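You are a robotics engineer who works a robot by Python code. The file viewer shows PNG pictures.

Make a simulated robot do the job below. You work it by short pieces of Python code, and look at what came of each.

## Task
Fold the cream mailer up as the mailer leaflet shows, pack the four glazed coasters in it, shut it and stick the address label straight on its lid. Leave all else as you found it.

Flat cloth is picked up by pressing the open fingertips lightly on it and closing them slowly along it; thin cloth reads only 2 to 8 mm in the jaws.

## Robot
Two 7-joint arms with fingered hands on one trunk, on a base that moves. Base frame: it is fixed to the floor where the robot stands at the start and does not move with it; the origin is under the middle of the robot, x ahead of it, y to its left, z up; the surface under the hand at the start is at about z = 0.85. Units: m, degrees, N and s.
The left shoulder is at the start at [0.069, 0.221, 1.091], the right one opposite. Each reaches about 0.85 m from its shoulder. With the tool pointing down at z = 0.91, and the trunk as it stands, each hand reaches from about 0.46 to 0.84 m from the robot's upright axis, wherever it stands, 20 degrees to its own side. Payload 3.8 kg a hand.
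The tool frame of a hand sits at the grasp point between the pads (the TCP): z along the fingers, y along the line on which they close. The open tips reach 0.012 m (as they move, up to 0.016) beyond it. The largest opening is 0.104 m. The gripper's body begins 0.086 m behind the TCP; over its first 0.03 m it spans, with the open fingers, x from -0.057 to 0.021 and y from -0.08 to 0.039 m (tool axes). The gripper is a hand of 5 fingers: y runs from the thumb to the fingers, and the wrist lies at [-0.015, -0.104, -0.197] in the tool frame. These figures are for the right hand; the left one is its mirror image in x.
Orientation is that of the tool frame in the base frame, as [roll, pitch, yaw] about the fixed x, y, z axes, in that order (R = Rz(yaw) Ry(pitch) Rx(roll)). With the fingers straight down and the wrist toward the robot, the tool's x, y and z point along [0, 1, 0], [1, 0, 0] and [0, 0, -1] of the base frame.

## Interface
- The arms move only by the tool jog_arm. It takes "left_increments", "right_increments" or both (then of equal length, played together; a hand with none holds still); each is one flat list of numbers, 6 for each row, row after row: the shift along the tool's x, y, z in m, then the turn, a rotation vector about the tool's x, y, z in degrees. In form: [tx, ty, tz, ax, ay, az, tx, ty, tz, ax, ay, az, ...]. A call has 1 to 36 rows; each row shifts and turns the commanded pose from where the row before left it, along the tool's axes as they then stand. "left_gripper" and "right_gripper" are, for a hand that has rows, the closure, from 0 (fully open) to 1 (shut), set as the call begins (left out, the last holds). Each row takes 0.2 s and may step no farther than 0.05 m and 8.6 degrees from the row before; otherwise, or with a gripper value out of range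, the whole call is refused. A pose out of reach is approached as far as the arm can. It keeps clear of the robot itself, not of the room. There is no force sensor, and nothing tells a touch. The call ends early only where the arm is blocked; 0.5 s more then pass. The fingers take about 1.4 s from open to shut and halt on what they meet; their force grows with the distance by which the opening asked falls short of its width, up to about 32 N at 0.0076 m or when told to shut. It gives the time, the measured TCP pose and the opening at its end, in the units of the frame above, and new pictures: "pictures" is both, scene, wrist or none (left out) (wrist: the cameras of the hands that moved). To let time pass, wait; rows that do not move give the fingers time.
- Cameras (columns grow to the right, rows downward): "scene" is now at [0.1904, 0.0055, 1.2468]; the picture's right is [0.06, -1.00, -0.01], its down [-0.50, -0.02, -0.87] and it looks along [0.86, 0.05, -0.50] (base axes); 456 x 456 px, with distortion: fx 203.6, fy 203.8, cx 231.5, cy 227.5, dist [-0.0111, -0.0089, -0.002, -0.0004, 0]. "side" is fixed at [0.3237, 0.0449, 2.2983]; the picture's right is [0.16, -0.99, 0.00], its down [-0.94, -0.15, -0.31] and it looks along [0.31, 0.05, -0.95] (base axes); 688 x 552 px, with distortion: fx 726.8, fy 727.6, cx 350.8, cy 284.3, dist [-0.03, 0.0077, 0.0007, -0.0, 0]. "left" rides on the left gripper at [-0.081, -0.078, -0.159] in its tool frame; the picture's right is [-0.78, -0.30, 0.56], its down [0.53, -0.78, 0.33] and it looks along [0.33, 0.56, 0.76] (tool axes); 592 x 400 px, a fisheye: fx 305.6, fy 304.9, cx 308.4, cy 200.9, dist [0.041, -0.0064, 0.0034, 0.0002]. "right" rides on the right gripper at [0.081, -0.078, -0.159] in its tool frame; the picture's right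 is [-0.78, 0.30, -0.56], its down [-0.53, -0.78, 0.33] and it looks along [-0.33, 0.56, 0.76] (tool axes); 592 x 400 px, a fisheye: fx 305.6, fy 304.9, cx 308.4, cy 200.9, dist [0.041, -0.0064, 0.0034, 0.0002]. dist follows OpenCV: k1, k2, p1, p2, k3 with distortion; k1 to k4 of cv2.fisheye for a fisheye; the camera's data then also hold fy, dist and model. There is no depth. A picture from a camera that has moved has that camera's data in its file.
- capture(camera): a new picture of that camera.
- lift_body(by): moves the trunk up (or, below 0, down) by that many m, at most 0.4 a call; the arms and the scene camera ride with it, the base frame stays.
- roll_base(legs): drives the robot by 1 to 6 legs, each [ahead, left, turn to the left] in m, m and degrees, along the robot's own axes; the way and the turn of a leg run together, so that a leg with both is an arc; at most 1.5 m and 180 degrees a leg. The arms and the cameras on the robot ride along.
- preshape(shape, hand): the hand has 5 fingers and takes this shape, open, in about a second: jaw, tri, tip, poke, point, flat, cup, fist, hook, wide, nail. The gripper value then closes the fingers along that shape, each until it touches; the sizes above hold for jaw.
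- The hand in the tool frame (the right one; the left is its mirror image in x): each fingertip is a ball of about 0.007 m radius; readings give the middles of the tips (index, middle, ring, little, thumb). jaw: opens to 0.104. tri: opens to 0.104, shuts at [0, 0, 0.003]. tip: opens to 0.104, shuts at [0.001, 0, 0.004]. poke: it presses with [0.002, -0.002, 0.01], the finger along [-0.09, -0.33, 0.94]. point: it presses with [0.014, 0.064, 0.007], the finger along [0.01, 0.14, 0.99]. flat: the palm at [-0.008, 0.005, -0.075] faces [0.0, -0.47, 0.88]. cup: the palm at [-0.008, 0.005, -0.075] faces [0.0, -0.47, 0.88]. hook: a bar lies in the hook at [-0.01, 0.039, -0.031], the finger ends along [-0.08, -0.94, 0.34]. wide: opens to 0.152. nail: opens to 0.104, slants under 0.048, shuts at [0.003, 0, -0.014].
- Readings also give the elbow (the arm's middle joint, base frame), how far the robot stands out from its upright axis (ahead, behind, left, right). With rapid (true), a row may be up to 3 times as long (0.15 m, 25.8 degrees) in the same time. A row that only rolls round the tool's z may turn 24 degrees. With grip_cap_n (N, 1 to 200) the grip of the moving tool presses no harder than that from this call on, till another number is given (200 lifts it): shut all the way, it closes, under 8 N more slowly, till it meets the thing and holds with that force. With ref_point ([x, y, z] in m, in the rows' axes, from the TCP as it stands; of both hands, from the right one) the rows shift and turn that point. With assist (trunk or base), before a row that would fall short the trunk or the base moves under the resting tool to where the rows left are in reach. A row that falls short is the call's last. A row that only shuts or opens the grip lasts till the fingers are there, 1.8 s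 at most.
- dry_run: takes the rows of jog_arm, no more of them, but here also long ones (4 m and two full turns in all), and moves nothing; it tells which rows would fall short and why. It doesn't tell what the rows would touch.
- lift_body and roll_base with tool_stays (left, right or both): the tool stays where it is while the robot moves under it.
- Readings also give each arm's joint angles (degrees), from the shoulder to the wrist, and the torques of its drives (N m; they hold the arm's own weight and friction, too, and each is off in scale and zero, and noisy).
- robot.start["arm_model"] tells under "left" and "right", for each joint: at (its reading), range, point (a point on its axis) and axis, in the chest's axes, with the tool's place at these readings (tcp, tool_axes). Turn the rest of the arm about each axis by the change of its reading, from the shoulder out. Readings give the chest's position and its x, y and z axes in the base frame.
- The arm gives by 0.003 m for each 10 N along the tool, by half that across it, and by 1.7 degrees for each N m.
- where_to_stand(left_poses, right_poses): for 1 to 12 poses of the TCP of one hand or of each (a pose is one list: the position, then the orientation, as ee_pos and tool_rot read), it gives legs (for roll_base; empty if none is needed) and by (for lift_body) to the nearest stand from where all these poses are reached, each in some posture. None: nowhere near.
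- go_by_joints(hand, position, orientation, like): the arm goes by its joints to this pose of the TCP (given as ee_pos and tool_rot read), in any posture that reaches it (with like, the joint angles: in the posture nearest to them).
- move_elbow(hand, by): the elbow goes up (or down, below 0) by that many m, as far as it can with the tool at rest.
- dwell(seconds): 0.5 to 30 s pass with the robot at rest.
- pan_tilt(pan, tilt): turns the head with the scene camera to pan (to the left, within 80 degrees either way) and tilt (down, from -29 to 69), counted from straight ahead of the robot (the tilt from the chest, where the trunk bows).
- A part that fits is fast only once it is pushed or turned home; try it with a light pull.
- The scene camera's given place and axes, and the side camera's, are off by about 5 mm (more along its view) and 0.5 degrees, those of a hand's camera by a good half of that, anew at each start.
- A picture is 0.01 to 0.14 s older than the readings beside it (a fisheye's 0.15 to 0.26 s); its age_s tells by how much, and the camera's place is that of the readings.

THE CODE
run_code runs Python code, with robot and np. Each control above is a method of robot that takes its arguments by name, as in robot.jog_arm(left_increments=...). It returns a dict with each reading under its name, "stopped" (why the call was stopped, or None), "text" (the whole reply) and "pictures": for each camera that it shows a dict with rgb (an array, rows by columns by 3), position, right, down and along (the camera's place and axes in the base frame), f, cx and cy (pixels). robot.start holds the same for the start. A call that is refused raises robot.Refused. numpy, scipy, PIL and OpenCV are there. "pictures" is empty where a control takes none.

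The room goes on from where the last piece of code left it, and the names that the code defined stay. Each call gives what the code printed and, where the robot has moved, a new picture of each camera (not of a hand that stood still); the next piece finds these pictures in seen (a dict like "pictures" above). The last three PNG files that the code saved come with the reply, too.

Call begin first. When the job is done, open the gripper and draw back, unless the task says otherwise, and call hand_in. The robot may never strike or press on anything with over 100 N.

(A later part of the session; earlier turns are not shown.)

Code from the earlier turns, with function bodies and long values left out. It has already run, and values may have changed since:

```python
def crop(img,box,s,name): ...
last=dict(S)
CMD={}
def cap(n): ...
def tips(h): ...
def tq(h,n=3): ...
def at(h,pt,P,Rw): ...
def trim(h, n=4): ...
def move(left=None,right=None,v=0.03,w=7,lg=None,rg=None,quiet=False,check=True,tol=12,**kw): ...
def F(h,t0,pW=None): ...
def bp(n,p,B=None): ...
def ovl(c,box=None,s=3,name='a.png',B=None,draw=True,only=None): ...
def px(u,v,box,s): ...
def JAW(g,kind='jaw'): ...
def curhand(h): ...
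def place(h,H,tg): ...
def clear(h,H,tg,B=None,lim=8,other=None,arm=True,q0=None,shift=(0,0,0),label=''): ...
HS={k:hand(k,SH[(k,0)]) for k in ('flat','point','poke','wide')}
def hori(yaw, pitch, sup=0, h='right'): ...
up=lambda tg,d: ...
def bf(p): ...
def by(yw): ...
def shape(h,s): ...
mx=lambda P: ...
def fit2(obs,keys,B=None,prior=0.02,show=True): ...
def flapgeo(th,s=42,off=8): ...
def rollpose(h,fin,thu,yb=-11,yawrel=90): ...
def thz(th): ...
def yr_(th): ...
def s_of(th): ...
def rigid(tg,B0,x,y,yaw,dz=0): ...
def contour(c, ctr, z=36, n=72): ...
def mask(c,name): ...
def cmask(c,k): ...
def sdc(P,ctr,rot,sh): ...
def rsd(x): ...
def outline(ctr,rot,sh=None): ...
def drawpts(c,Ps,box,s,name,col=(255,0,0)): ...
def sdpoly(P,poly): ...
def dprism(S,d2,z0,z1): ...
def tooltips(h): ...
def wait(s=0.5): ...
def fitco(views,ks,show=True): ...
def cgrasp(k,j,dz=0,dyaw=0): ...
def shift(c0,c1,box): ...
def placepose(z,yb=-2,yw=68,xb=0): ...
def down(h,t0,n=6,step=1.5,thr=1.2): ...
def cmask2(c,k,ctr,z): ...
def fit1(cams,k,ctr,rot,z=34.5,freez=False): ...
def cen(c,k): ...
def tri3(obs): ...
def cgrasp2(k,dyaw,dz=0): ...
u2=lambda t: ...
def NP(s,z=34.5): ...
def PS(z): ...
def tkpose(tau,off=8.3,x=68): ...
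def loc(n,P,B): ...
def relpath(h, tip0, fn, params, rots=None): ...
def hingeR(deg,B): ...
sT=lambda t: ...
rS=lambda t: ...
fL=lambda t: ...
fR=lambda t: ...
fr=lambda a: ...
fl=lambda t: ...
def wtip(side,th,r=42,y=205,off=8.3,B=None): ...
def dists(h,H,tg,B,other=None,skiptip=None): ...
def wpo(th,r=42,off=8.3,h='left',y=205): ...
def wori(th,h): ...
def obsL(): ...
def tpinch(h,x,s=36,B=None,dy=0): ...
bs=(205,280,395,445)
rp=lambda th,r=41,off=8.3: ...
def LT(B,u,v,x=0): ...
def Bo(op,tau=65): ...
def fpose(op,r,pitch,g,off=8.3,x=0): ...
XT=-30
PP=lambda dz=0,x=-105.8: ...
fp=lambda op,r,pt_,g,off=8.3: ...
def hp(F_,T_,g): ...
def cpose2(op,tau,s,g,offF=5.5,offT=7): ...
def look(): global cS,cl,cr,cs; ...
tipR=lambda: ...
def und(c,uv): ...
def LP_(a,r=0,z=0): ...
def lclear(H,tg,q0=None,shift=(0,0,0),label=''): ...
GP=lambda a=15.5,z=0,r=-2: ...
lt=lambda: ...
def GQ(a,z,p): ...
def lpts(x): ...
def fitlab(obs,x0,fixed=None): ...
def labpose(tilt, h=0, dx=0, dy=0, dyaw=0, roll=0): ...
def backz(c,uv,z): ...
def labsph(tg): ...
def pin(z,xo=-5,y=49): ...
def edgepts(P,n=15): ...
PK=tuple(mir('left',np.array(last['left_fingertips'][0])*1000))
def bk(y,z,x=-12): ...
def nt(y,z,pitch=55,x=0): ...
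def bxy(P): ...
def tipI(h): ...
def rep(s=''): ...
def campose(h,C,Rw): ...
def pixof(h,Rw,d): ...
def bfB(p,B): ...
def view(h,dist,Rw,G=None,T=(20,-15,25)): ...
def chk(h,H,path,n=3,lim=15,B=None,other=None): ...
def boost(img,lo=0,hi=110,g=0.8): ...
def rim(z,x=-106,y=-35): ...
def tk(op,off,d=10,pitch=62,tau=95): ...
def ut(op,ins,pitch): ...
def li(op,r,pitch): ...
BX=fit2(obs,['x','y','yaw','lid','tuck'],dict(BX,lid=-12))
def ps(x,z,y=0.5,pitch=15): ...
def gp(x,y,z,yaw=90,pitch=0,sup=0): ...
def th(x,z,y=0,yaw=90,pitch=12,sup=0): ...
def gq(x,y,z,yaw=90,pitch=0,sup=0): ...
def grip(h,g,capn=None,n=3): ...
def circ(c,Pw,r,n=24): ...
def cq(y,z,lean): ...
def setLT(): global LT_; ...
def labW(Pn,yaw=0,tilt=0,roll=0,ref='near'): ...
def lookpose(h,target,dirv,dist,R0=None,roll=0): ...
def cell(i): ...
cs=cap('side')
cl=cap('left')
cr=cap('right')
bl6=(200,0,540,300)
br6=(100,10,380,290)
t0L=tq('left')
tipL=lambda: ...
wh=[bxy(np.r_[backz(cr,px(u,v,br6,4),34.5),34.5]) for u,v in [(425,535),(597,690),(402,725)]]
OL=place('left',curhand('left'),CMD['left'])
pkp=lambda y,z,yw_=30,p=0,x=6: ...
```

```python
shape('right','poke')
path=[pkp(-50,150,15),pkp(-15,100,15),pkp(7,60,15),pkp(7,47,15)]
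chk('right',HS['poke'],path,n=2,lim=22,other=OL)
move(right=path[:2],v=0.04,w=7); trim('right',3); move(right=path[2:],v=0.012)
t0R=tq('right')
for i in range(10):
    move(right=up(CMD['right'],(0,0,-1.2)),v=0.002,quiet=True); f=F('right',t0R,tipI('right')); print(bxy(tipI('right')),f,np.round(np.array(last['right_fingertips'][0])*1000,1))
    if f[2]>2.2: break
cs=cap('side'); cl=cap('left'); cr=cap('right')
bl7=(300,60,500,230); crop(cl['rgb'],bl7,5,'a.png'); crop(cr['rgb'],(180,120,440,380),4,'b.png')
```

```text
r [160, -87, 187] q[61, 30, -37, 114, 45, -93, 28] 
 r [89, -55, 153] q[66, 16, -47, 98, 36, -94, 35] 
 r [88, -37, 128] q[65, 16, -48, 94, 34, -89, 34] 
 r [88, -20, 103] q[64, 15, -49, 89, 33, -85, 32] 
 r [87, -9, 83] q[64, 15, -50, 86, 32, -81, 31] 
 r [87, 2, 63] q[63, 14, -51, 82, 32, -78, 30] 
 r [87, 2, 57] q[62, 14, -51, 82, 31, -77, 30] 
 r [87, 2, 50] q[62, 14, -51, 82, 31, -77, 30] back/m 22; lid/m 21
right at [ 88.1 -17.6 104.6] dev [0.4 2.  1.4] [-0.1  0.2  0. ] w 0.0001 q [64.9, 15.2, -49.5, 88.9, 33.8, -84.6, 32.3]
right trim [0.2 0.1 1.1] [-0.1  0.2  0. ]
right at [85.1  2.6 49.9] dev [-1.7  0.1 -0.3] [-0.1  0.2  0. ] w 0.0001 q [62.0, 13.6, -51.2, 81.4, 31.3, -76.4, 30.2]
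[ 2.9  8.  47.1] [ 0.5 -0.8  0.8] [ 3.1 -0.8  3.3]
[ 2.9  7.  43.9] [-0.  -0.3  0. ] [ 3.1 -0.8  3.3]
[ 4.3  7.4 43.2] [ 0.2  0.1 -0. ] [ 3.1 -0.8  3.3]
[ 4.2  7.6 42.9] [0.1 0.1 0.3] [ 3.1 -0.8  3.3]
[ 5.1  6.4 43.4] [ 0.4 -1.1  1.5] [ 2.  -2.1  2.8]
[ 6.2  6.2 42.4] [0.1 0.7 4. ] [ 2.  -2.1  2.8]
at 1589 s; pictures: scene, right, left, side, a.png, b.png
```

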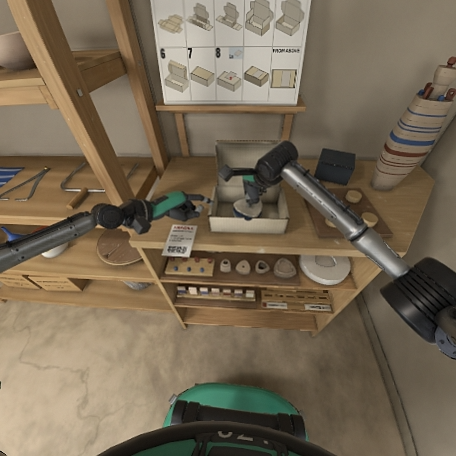

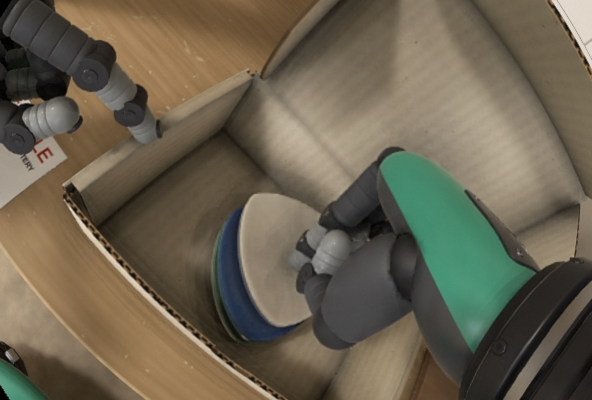

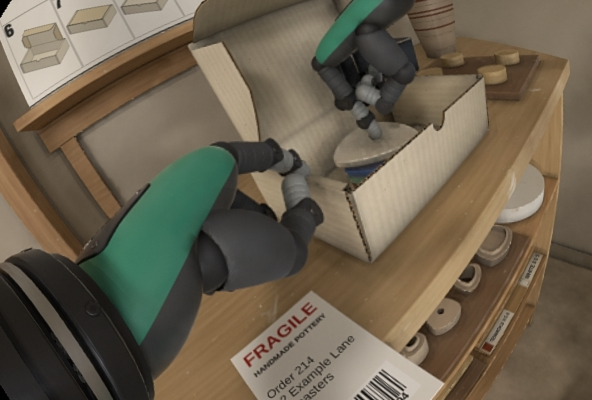

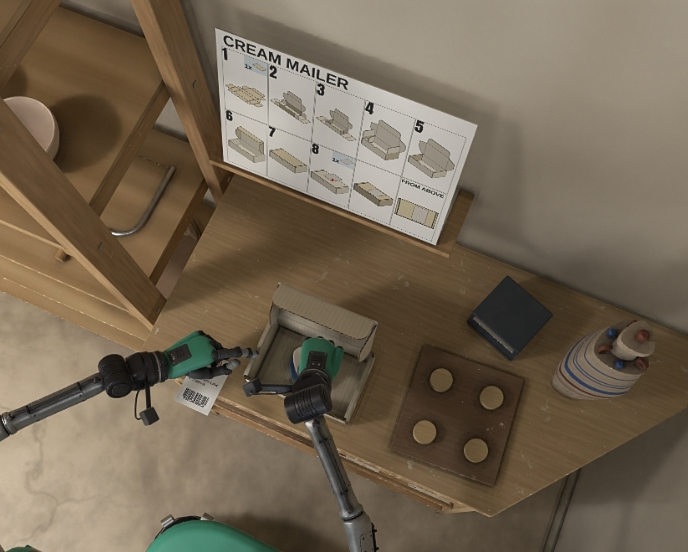

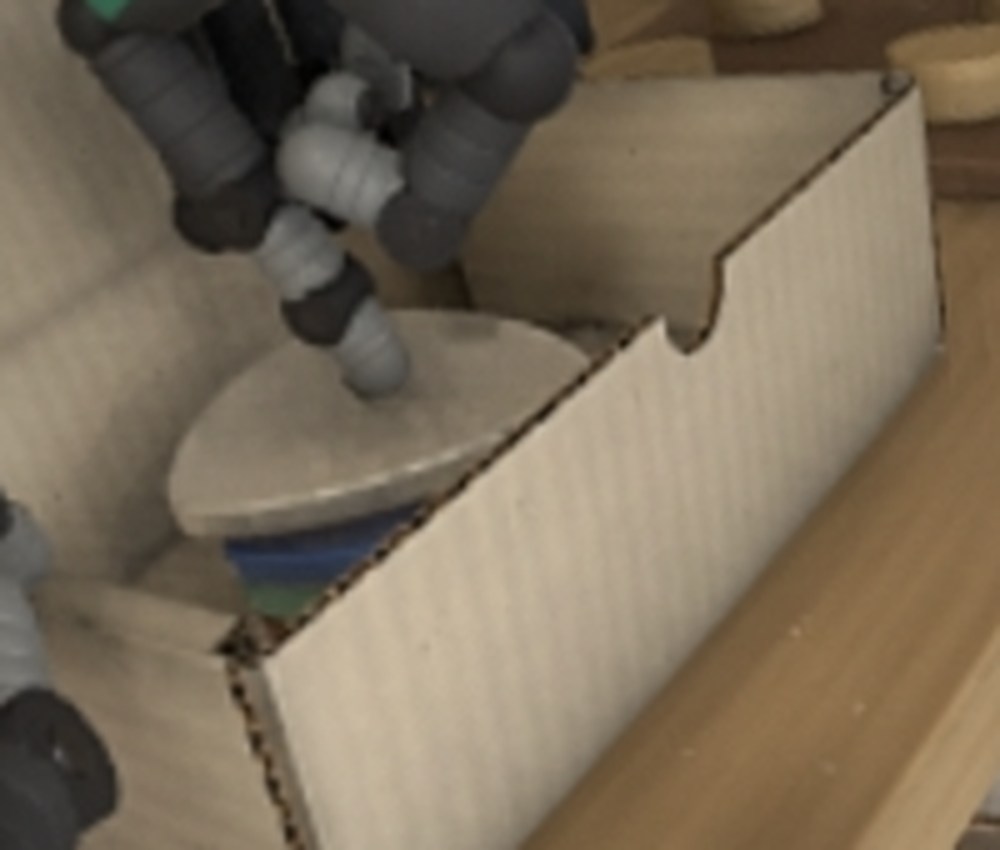

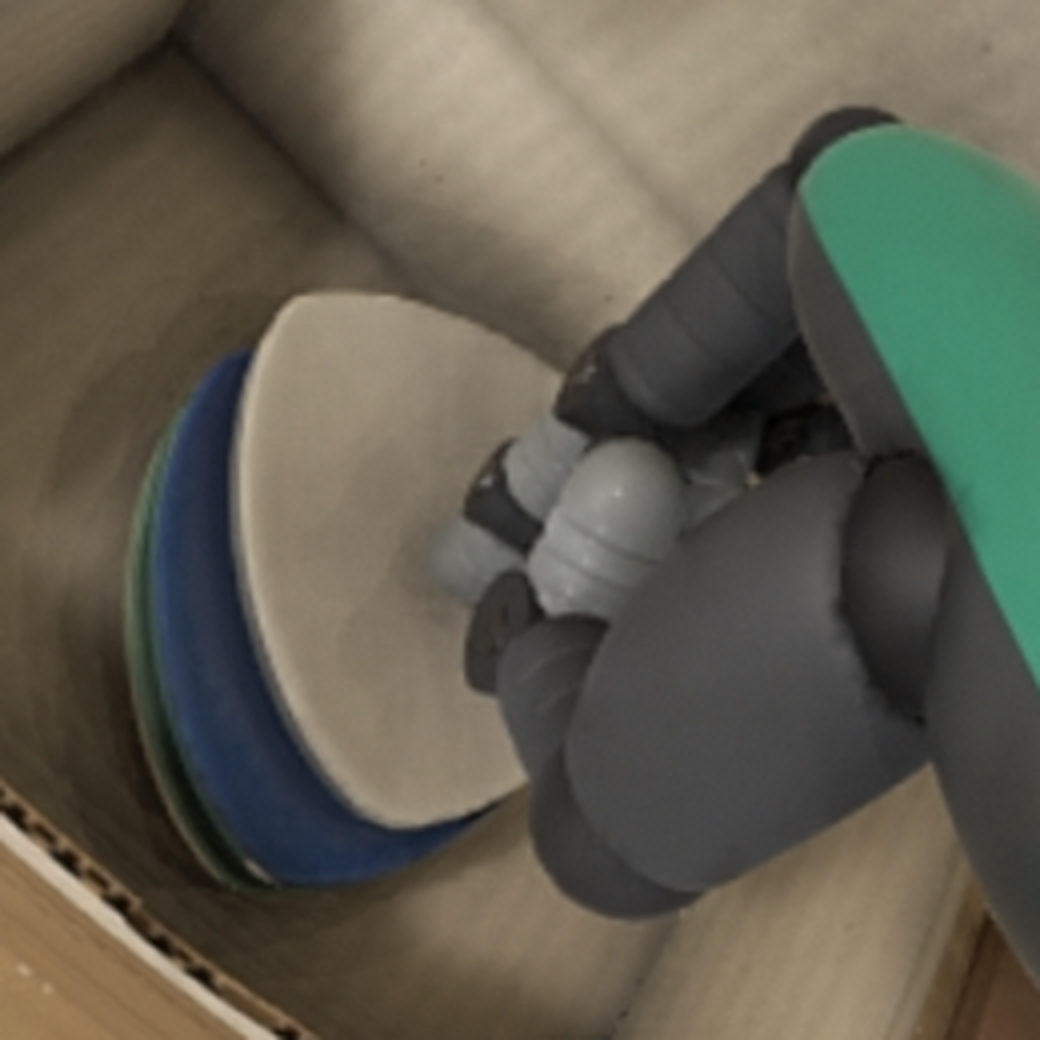

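```python
move(right=up(CMD['right'],(-0.5,-9,0.3)),v=0.0015); wait(0.5); print(F('right',t0R,tipI('right')),bxy(tipI('right')))
cs=cap('side'); cl=cap('left'); cr=cap('right')
crop(cl['rgb'],bl7,5,'a.png'); crop(cr['rgb'],(180,120,440,380),4,'b.png')
```

```text
right at [85.1 -4.2 47.3] dev [-1.2  2.4  4. ] [0.2 0.4 0. ] w 0.0001 q [60.5, 14.5, -51.3, 83.7, 30.4, -76.4, 31.2]
[-0.8  2.   4. ] [ 3.1  0.1 42.7]
at 1591 s; pictures: scene, right, side, a.png, b.png
```

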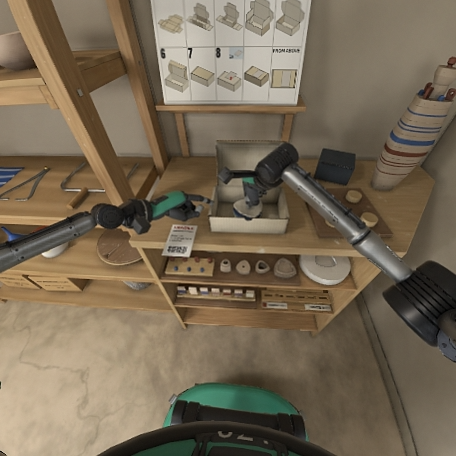

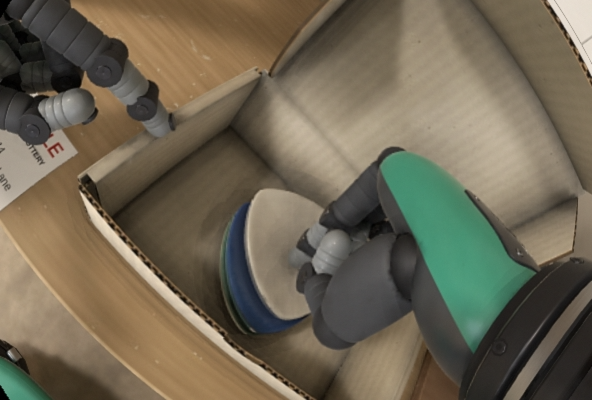

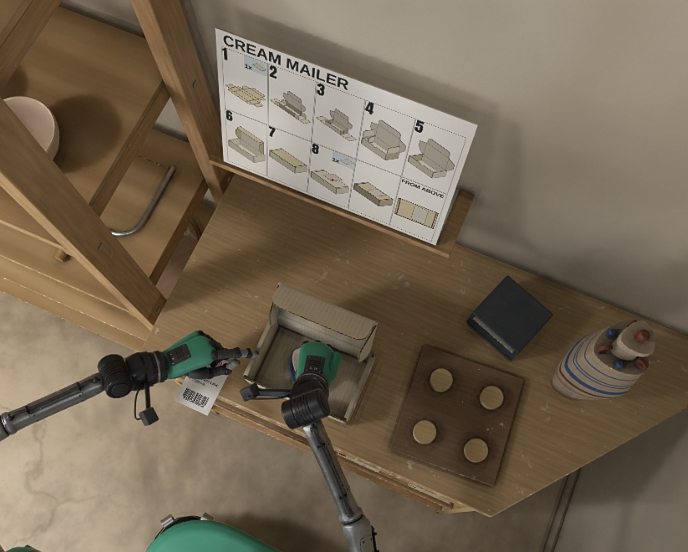

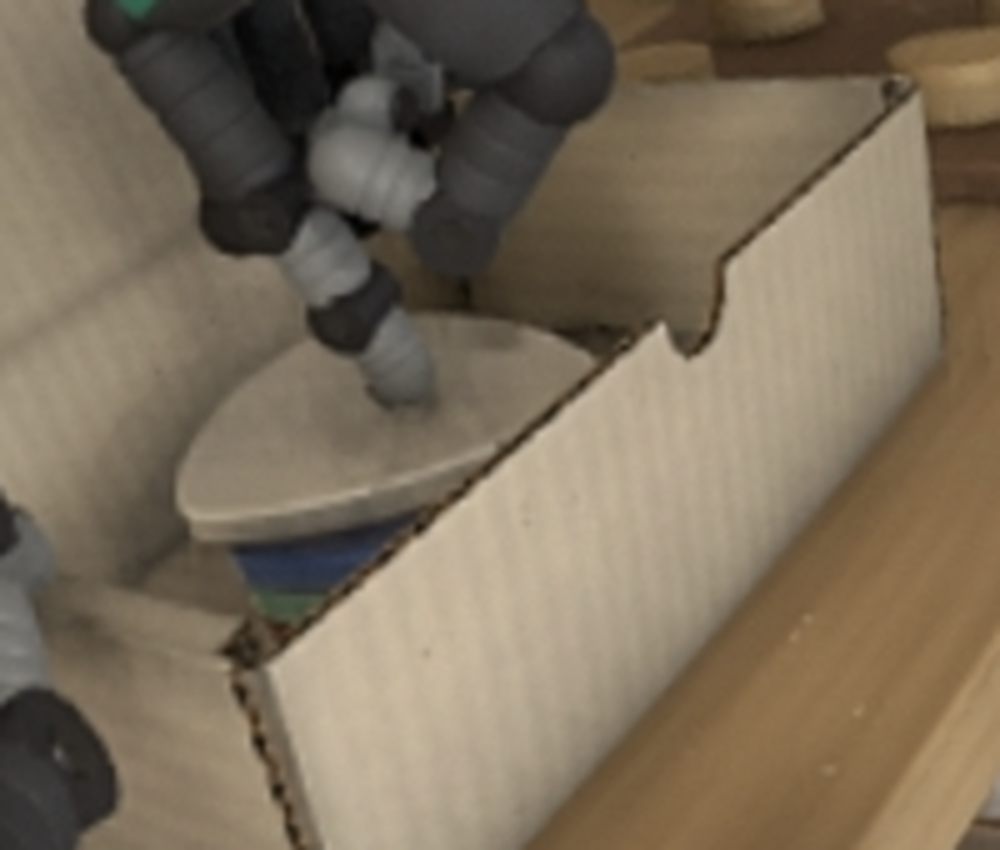

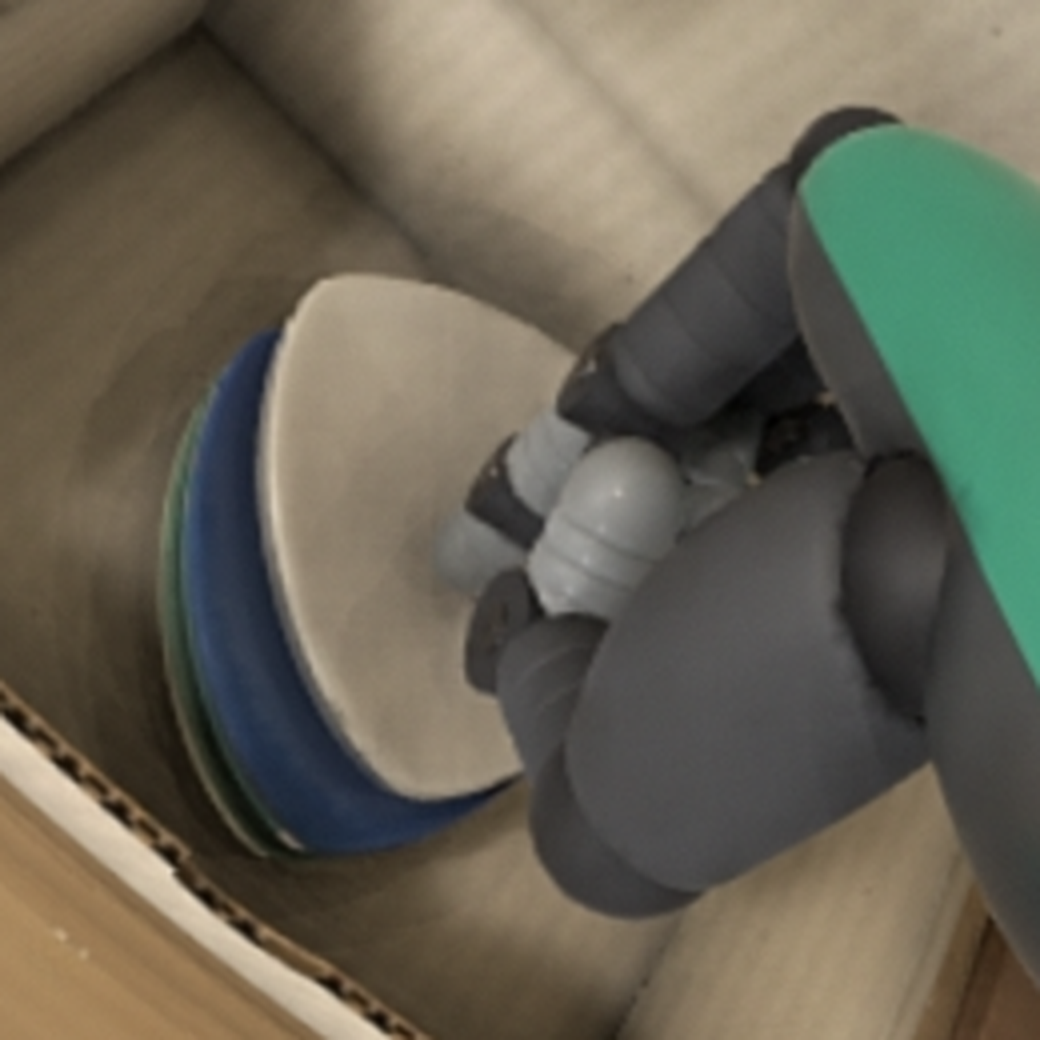

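```python
move(right=[up(CMD['right'],(0,0,12)),pkp(-25,100,15),pkp(-70,190,10)],v=0.025)
shape('right','jaw')
G0=0.15
op0=180-BX['back']-BX['lid']; print(op0)
fp=lambda op,r,pt_,g,off=8.3: fpose(op,r,pt_,g,off,XT)
f0=fpose(op0,119,0,G0,off=19,x=XT); f1=up(f0,(0,0,65))
path=[up(f1,(0,-110,15)),f1,f0]
chk('right',JAW(G0),path,n=3,lim=25,other=OL)
for o,r in [(op0,119),(95,119),(85,119),(78,117),(66,111),(50,102)]:
    clear('right',JAW(G0),fp(o,r,0,G0),Bo(o,72),lim=15,other=OL,label=str(round(o)))
```

```text
right at [ 89.4 -76.3 195.4] dev [-0.7 -1.7  2.2] [ 0.2  0.2 -0.3] w 0.0001 q [69.3, 14.7, -45.5, 101.9, 34.9, -102.7, 41.5]
104.11151874846178
 r [76, -68, 216] q[73, 11, -46, 97, 34, -105, 44] 
 r [61, -61, 238] q[78, 7, -46, 92, 32, -107, 46] 
 r [47, -54, 261] q[82, 3, -47, 86, 31, -109, 48] 
 r [47, -17, 256] q[84, 1, -47, 76, 31, -103, 45] tuck/m 22
 r [47, 19, 251] q[87, -2, -47, 65, 31, -96, 41] 
 r [47, 56, 246] q[91, -6, -47, 51, 31, -89, 36] 
 r [47, 56, 224] q[88, -5, -48, 53, 30, -88, 37] lid/i 24; tuck/i 24
 r [47, 56, 203] q[85, -4, -49, 55, 29, -87, 38] lid/i 8; tuck/i 8
 r [47, 56, 181] q[83, -3, -49, 56, 28, -85, 39] lid/l 7; tuck/l 7
104 r [48, 46, 184] q[82, -2, -50, 61, 28, -87, 40] lid/i -3; tuck/i -3
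95 r [48, 27, 188] q[80, 0, -50, 67, 28, -91, 42] lid/i -2; tuck/i -1
85 r [49, 6, 189] q[78, 2, -50, 74, 28, -95, 44] lid/i -2; tuck/i 0
78 r [50, -8, 186] q[76, 4, -50, 79, 28, -97, 46] lid/i -2; tuck/i 2
66 r [51, -29, 175] q[73, 5, -50, 85, 27, -99, 48] lid/i -1; tuck/i 7
50 r [52, -51, 154] q[69, 8, -52, 91, 26, -100, 51] lid/i -1; tuck/l 14
at 1595 s; pictures: scene, right, left, side
```

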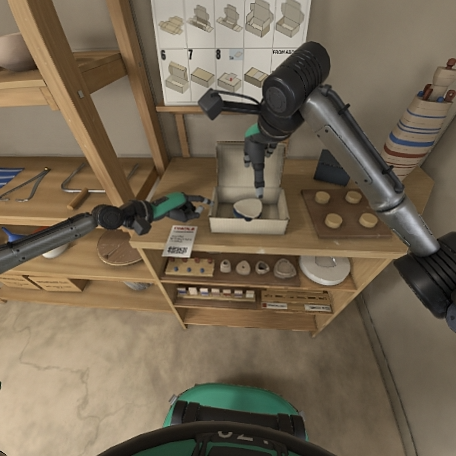

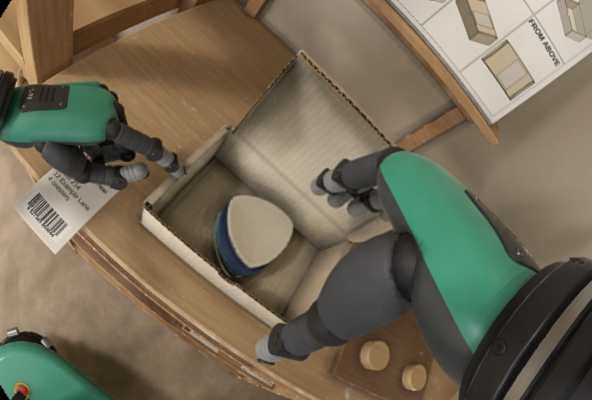

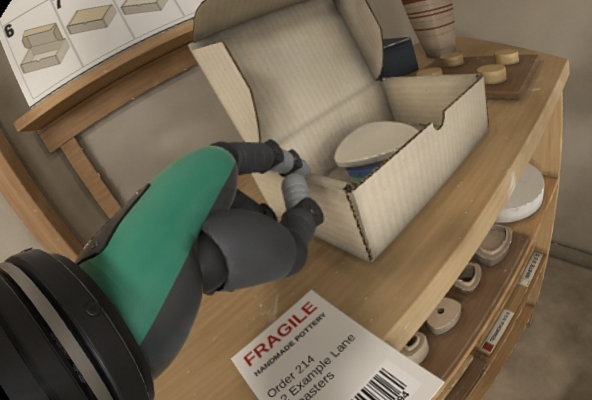

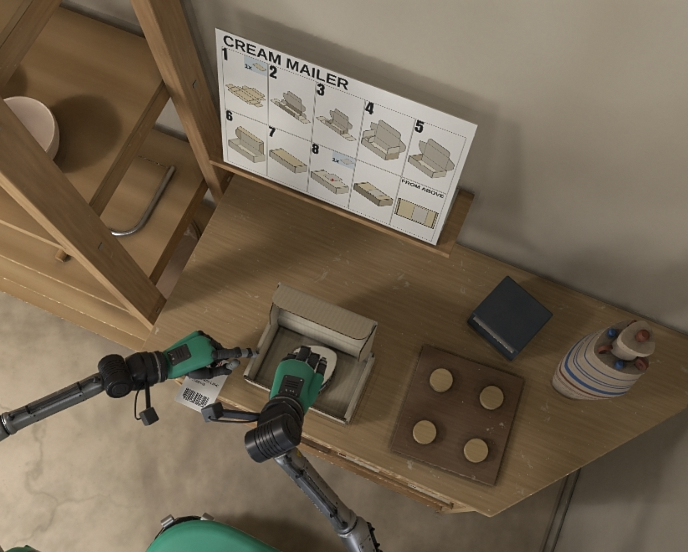

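```python
move(right=[up(f1,(0,-110,22)),up(f1,(0,-20,15)),f1],v=0.03,w=6,rg=G0); trim('right',3)
move(right=f0,v=0.012)
t0R=tq('right',2)
ops=[(op0,119),(97,119),(90,119),(84,118),(78,117),(72,114)]
move(right=[fp(o,r,0,G0) for o,r in ops],v=0.005); wait(0.5)
B=Bo(72,72)
cs=cap('side'); cl=cap('left'); cr=cap('right'); cS=cap('scene')
ovl(cr,(90,100,420,400),3.5,'a.png',B,only=['lid','front','tuck','wingL','wingR']); ovl(cl,(180,0,520,280),3.5,'b.png',B,only=['lid','front','tuck','wingL','wingR']); ovl(cs,bs,5,'c.png',B,only=['lid','front','tuck','wingL','wingR']); print(F('left',t0L,tipL()))
```

```text
right at [ 47.8  56.1 245.8] dev [ 0.7  0.1 -0.2] [-0.2 -0.2  0.1] w 0.0893 q [97.4, -1.1, -61.6, 50.7, 46.0, -84.8, 41.6]
right trim [-0.3 -0.1 -0.6] [-0.1 -0.2  0. ]
right at [ 46.8  57.  180.7] dev [-0.4  1.  -0.3] [0.2 0.4 0.1] w 0.0893 q [90.4, 1.8, -65.0, 56.2, 43.7, -80.1, 45.7]
right at [ 50.1 -19.1 181.5] dev [-0.2 -0.4  0.3] [0.2 0.4 0.1] w 0.0898 q [86.1, 11.8, -65.6, 82.6, 43.4, -90.8, 57.1]
[ 0.1 -0.2  7.9]
at 1609 s; pictures: scene, right, side, a.png, b.png, c.png
```

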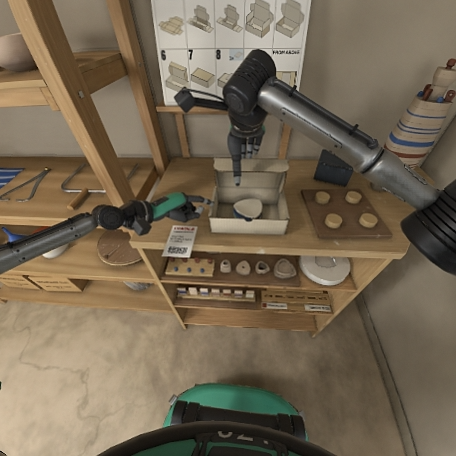

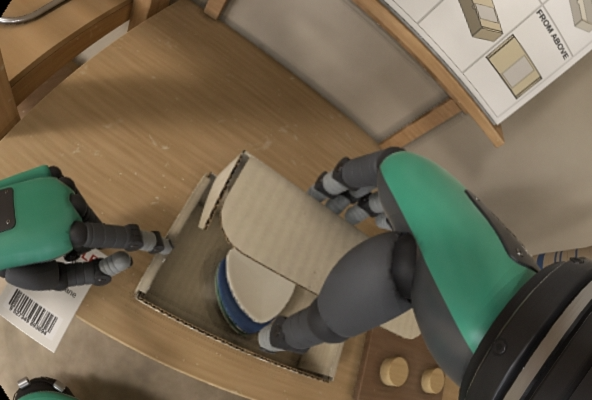

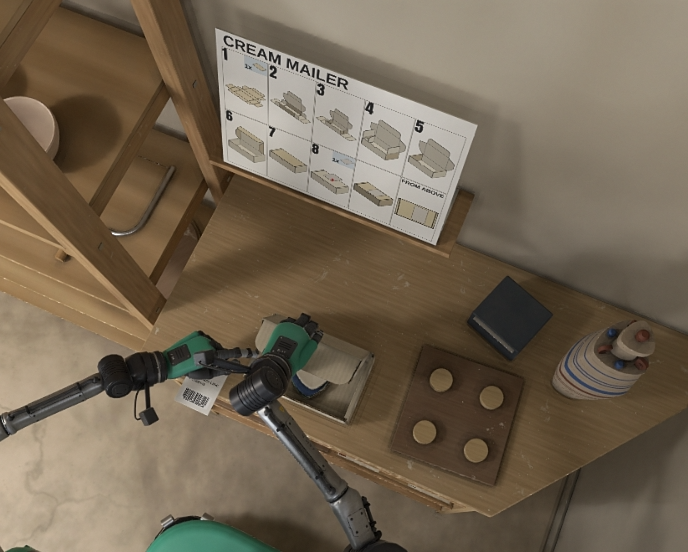

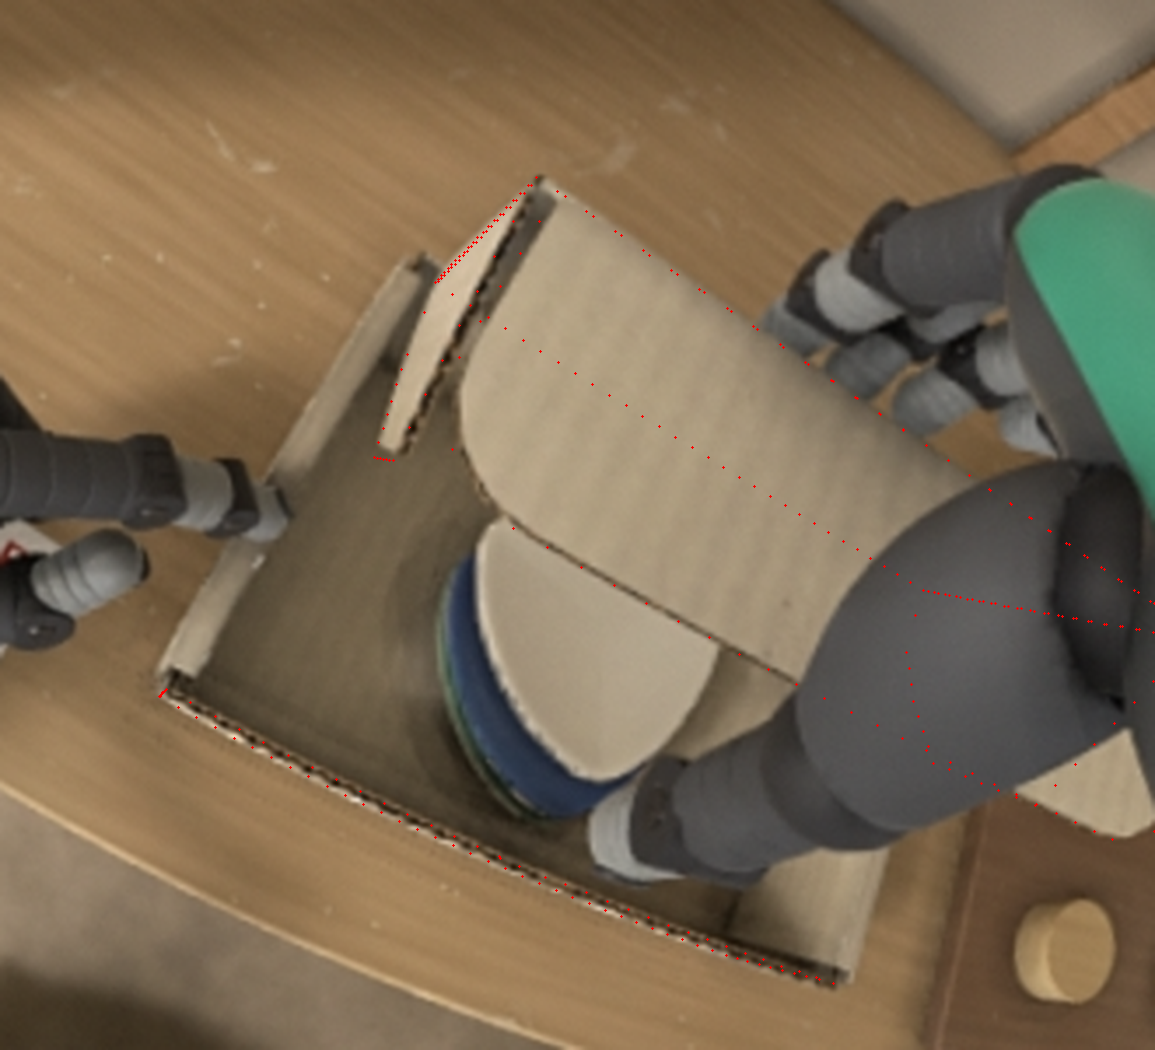

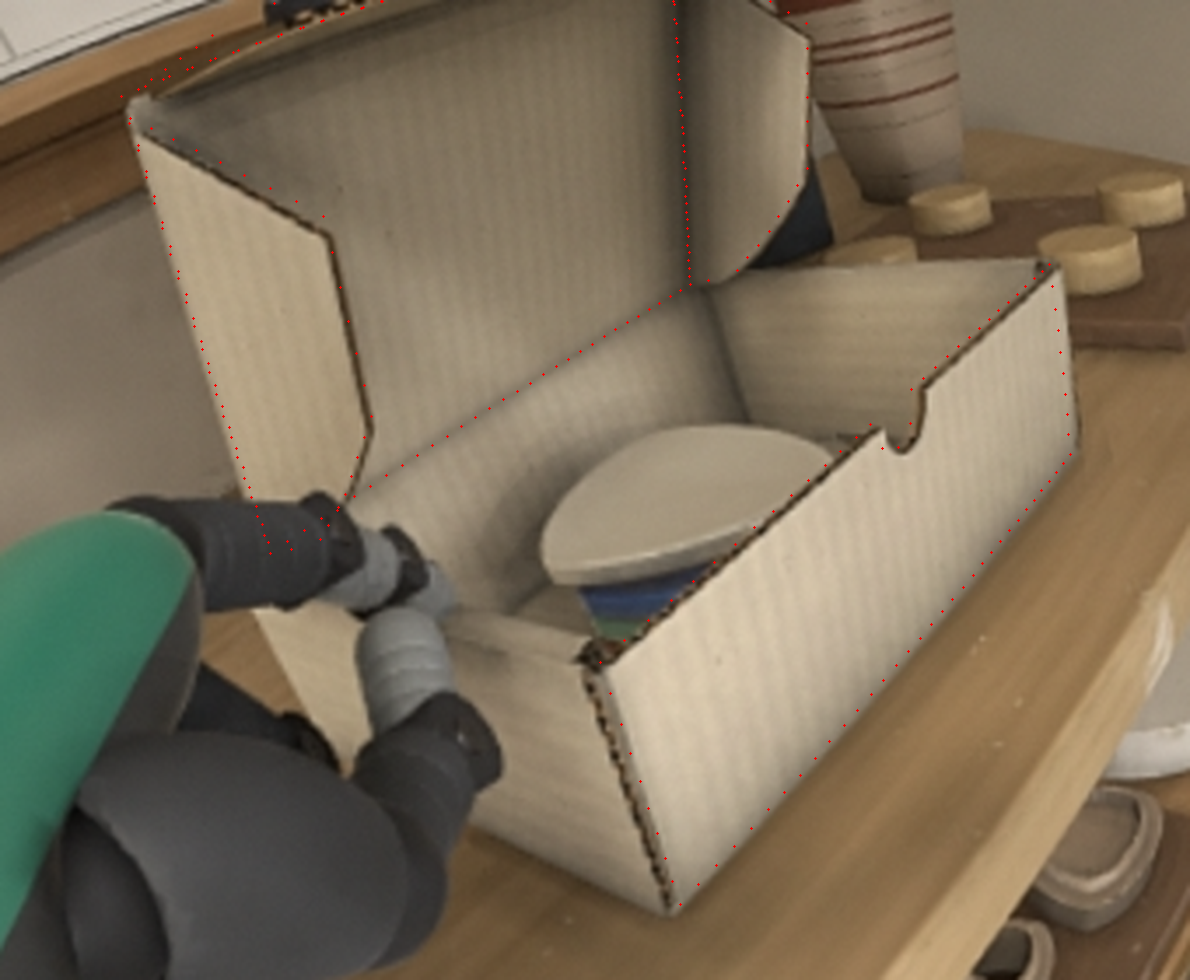

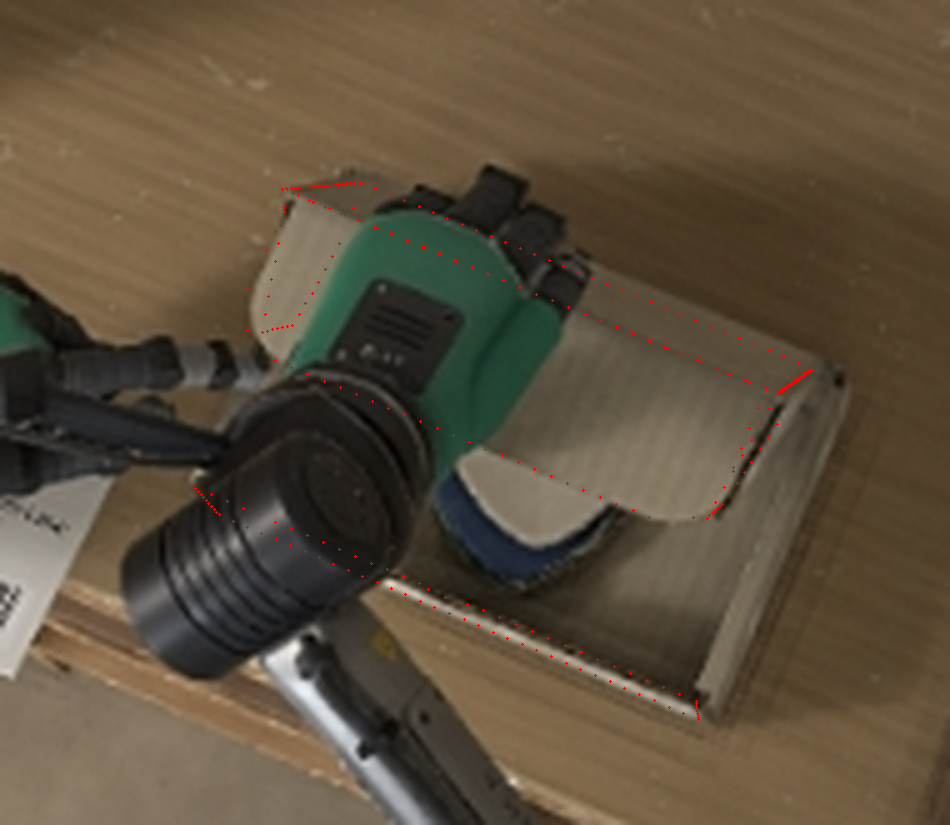

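```python
G1=0.37
move(right=[fp(o,r,0,G0) for o,r in [(66,111),(60,108),(55,105),(50,102)]],v=0.005)
tg0,r0,p0=cpose2(35,66,42,G1); print(r0,p0)
move(right=[fp(48,99,-2,G0,5.5),fp(43,94,-4,G0,5.5),fp(39,90,-5,G0,5.5),fp(35,r0,p0,G0,5.5)],v=0.003)
for g in (0.26,G1):
    move(right=[fp(35,r0,p0,g,5.5)]*2,rg=g,v=0.004,check=False,grip_cap_n=32)
wait(0.5)
B=Bo(35,72)
cs=cap('side'); cl=cap('left'); cr=cap('right'); cS=cap('scene')
ovl(cr,(90,120,400,380),4,'a.png',B,only=['tuck','front','lid','wingL']); ovl(cl,(200,0,540,300),4,'b.png',B,only=['tuck','front','lid']); print(F('left',t0L,tipL()))
print([np.round(loc('lid',t,B)-[0,129.5,0],1).tolist() for t in tips('right')],np.round(loc('tuck',tips('right')[4],B)-[0,259,0],1))
```

```text
right at [ 49.1 -52.  152.8] dev [-2.6 -1.4 -0.9] [0.3 0.5 0. ] w 0.0898 q [82.0, 14.9, -66.9, 91.7, 41.1, -92.5, 62.0]
85.1591505930874 -3.831321695541925
right at [ 50.  -58.2 126.6] dev [-2.  -0.6 -0.4] [0.5 0.1 0. ] w 0.0903 q [79.8, 14.7, -67.3, 90.5, 42.2, -92.5, 61.4]
right at [ 49.5 -51.9 126.3] dev [-2.3 -0.1 -0.3] [0.5 0.1 0. ] w 0.0861 q [80.0, 14.0, -67.3, 88.7, 42.1, -91.7, 60.6]
right at [ 51.  -44.8 125.3] dev [-0.4  1.1 -0.9] [0.1 0.1 0.2] w 0.0638 q [80.0, 13.7, -67.2, 87.1, 42.1, -90.9, 59.7]
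[-0.6 -1.3  9.2]
[[-36.8, 89.7, -2.3], [-20.3, 87.7, -3.8], [-2.8, 93.8, -4.7], [12.5, 98.1, -15.5], [-31.4, 144.6, 29.1]] [-31.4  32.3  -5.4]
at 1617 s; pictures: scene, right, left, side, a.png, b.png
```

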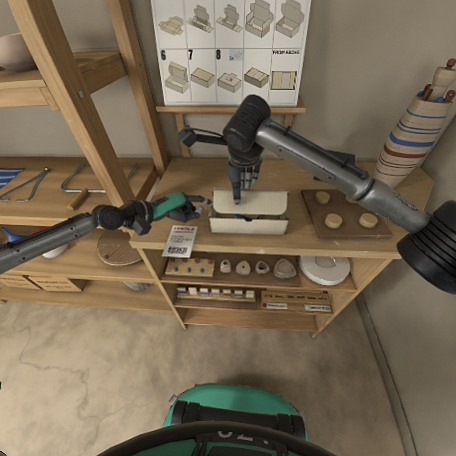

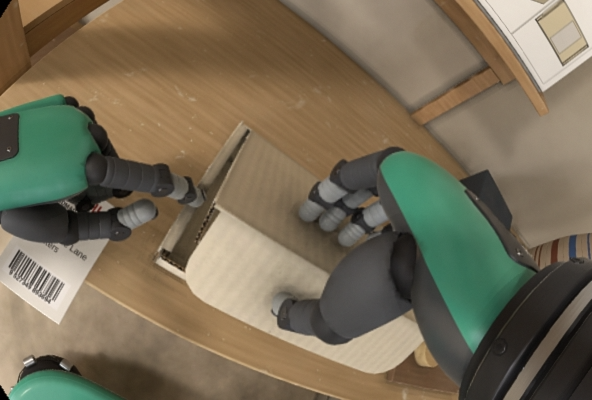

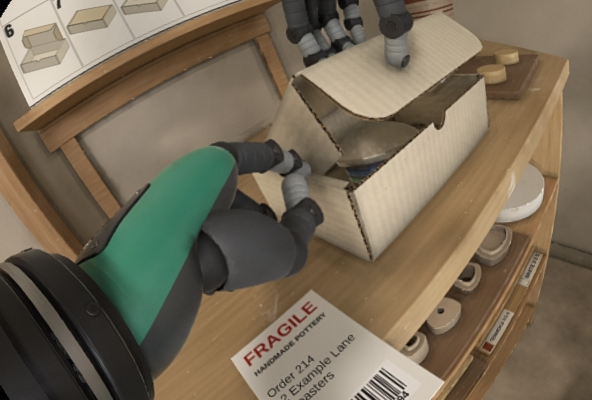

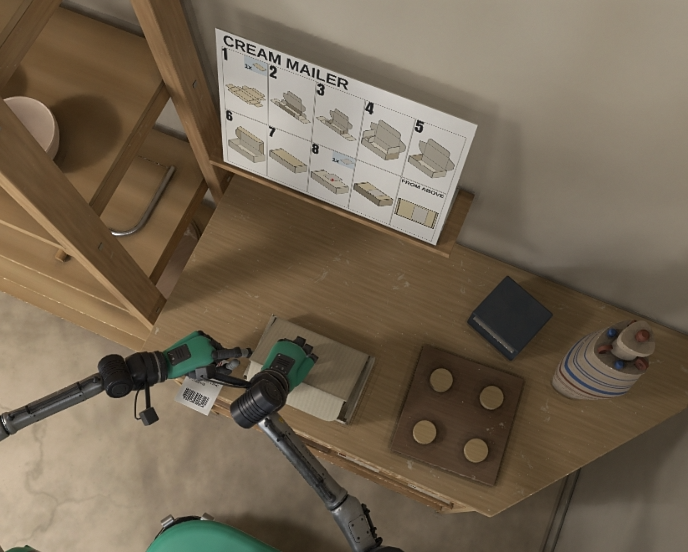

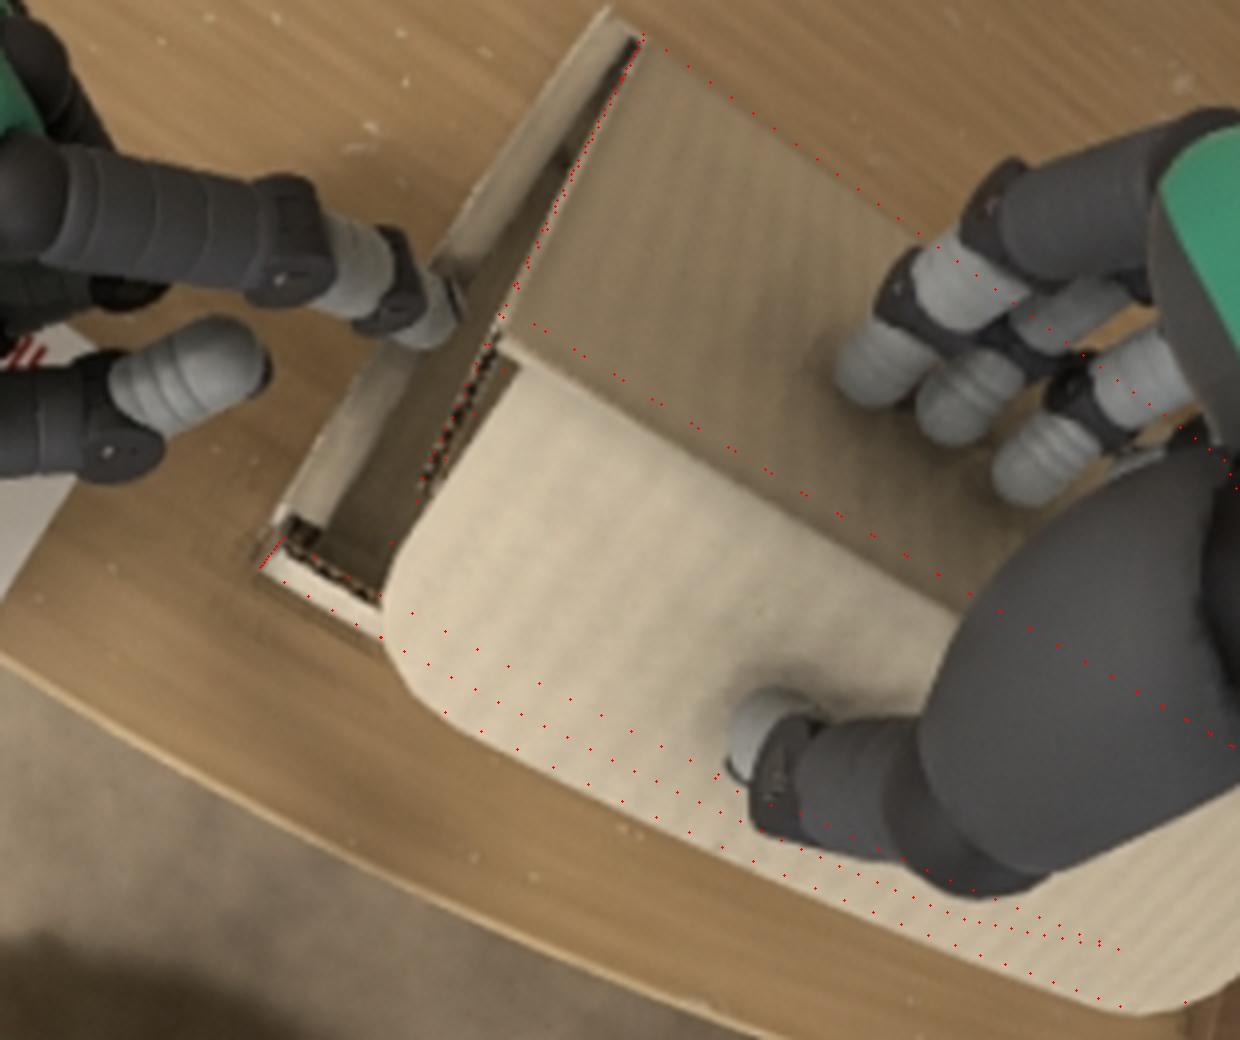

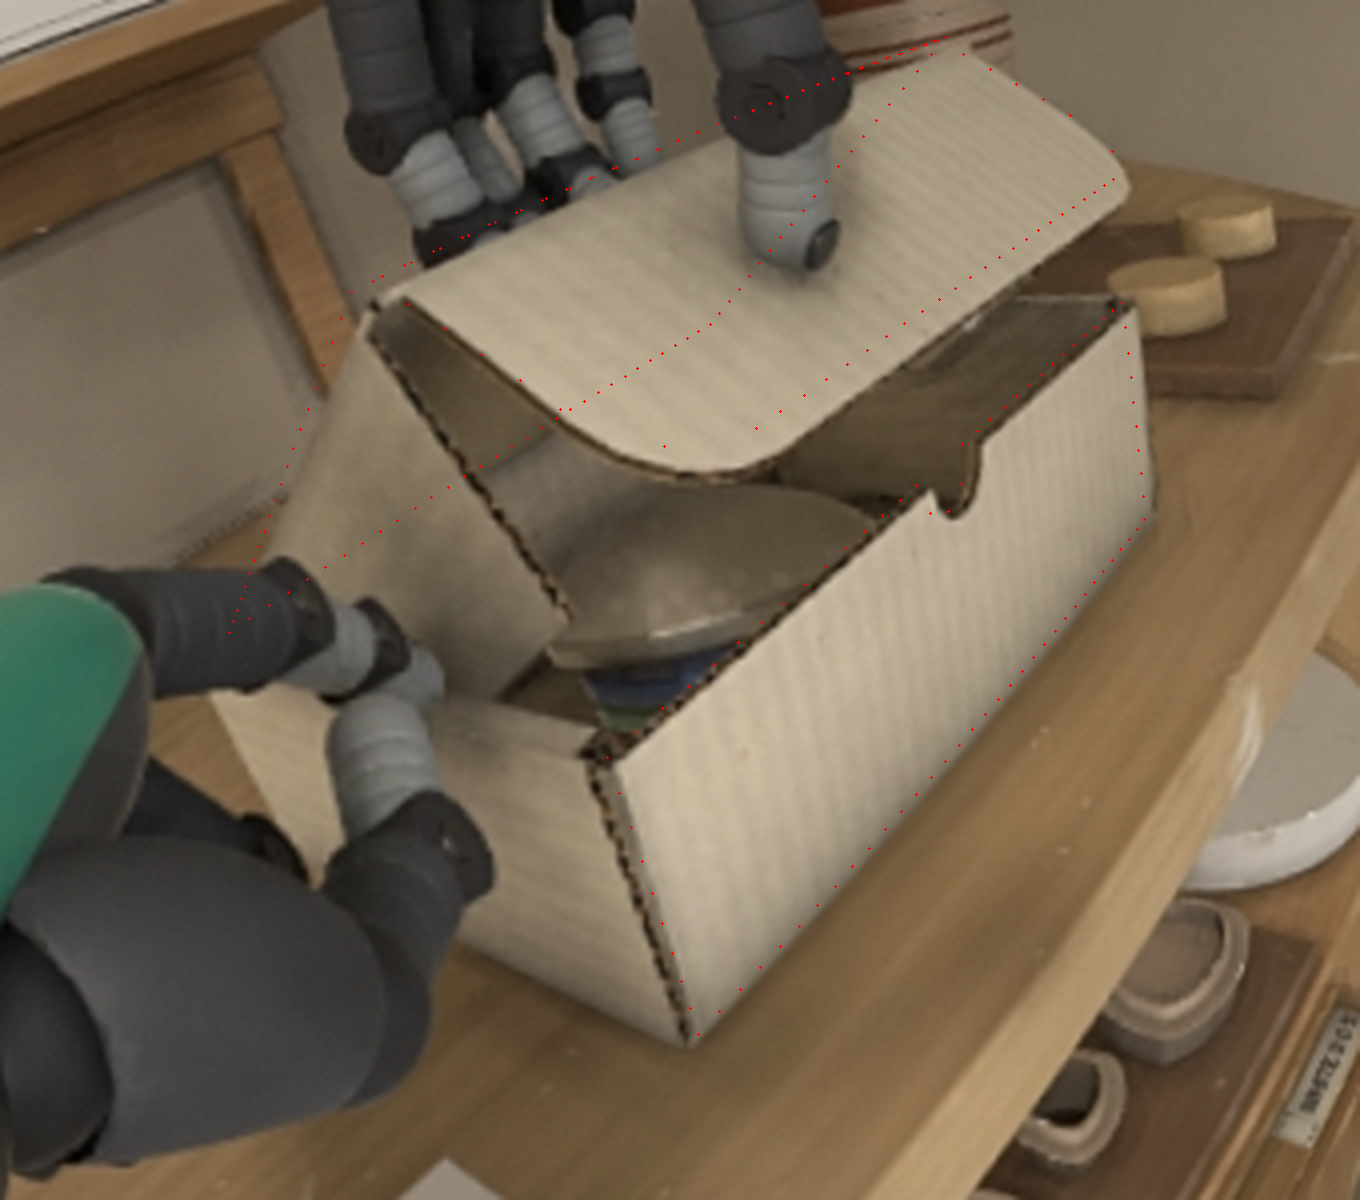

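```python
t0R=tq('right',2)
move(right=[cpose2(op,tau,s,G1)[0] for op,tau,s in [(34.5,74,41),(34,82,40),(33,91,39),(31.5,100,38),(30,106,37),(29,109,37)]],v=0.003); wait(0.5)
B=Bo(28,102)
cs=cap('side'); cl=cap('left'); cr=cap('right'); cS=cap('scene')
ovl(cr,(110,140,410,400),4.2,'a.png',B,only=['tuck','front','lid']); ovl(cl,(260,40,520,240),5,'b.png',B,only=['tuck','front','lid']); print(F('left',t0L,tipL()),F('right',t0R))
print([np.round(loc('lid',t,B)-[0,129.5,0],1).tolist() for t in tips('right')],np.round(loc('tuck',tips('right')[4],B)-[0,259,0],1), bxy(bp('tuck',np.array([0,317,0.]),B)))
```

```text
right at [ 47.9 -26.4 101.7] dev [-2.8 -0.3  2. ] [-0.2  0.3 -0.2] w 0.0661 q [78.2, 15.3, -71.3, 88.6, 34.6, -84.2, 63.5]
[0.4 0.6 7.8] [-0.6 -4.   1.1]
[[-38.2, 56.8, -8.6], [-21.0, 56.9, -8.5], [-5.5, 59.5, -11.2], [11.5, 62.9, -22.6], [-32.3, 126.3, 33.1]] [-32.3  33.   -3.8] [  0.  -62.5  71.2]
at 1622 s; pictures: scene, right, side, a.png, b.png
```

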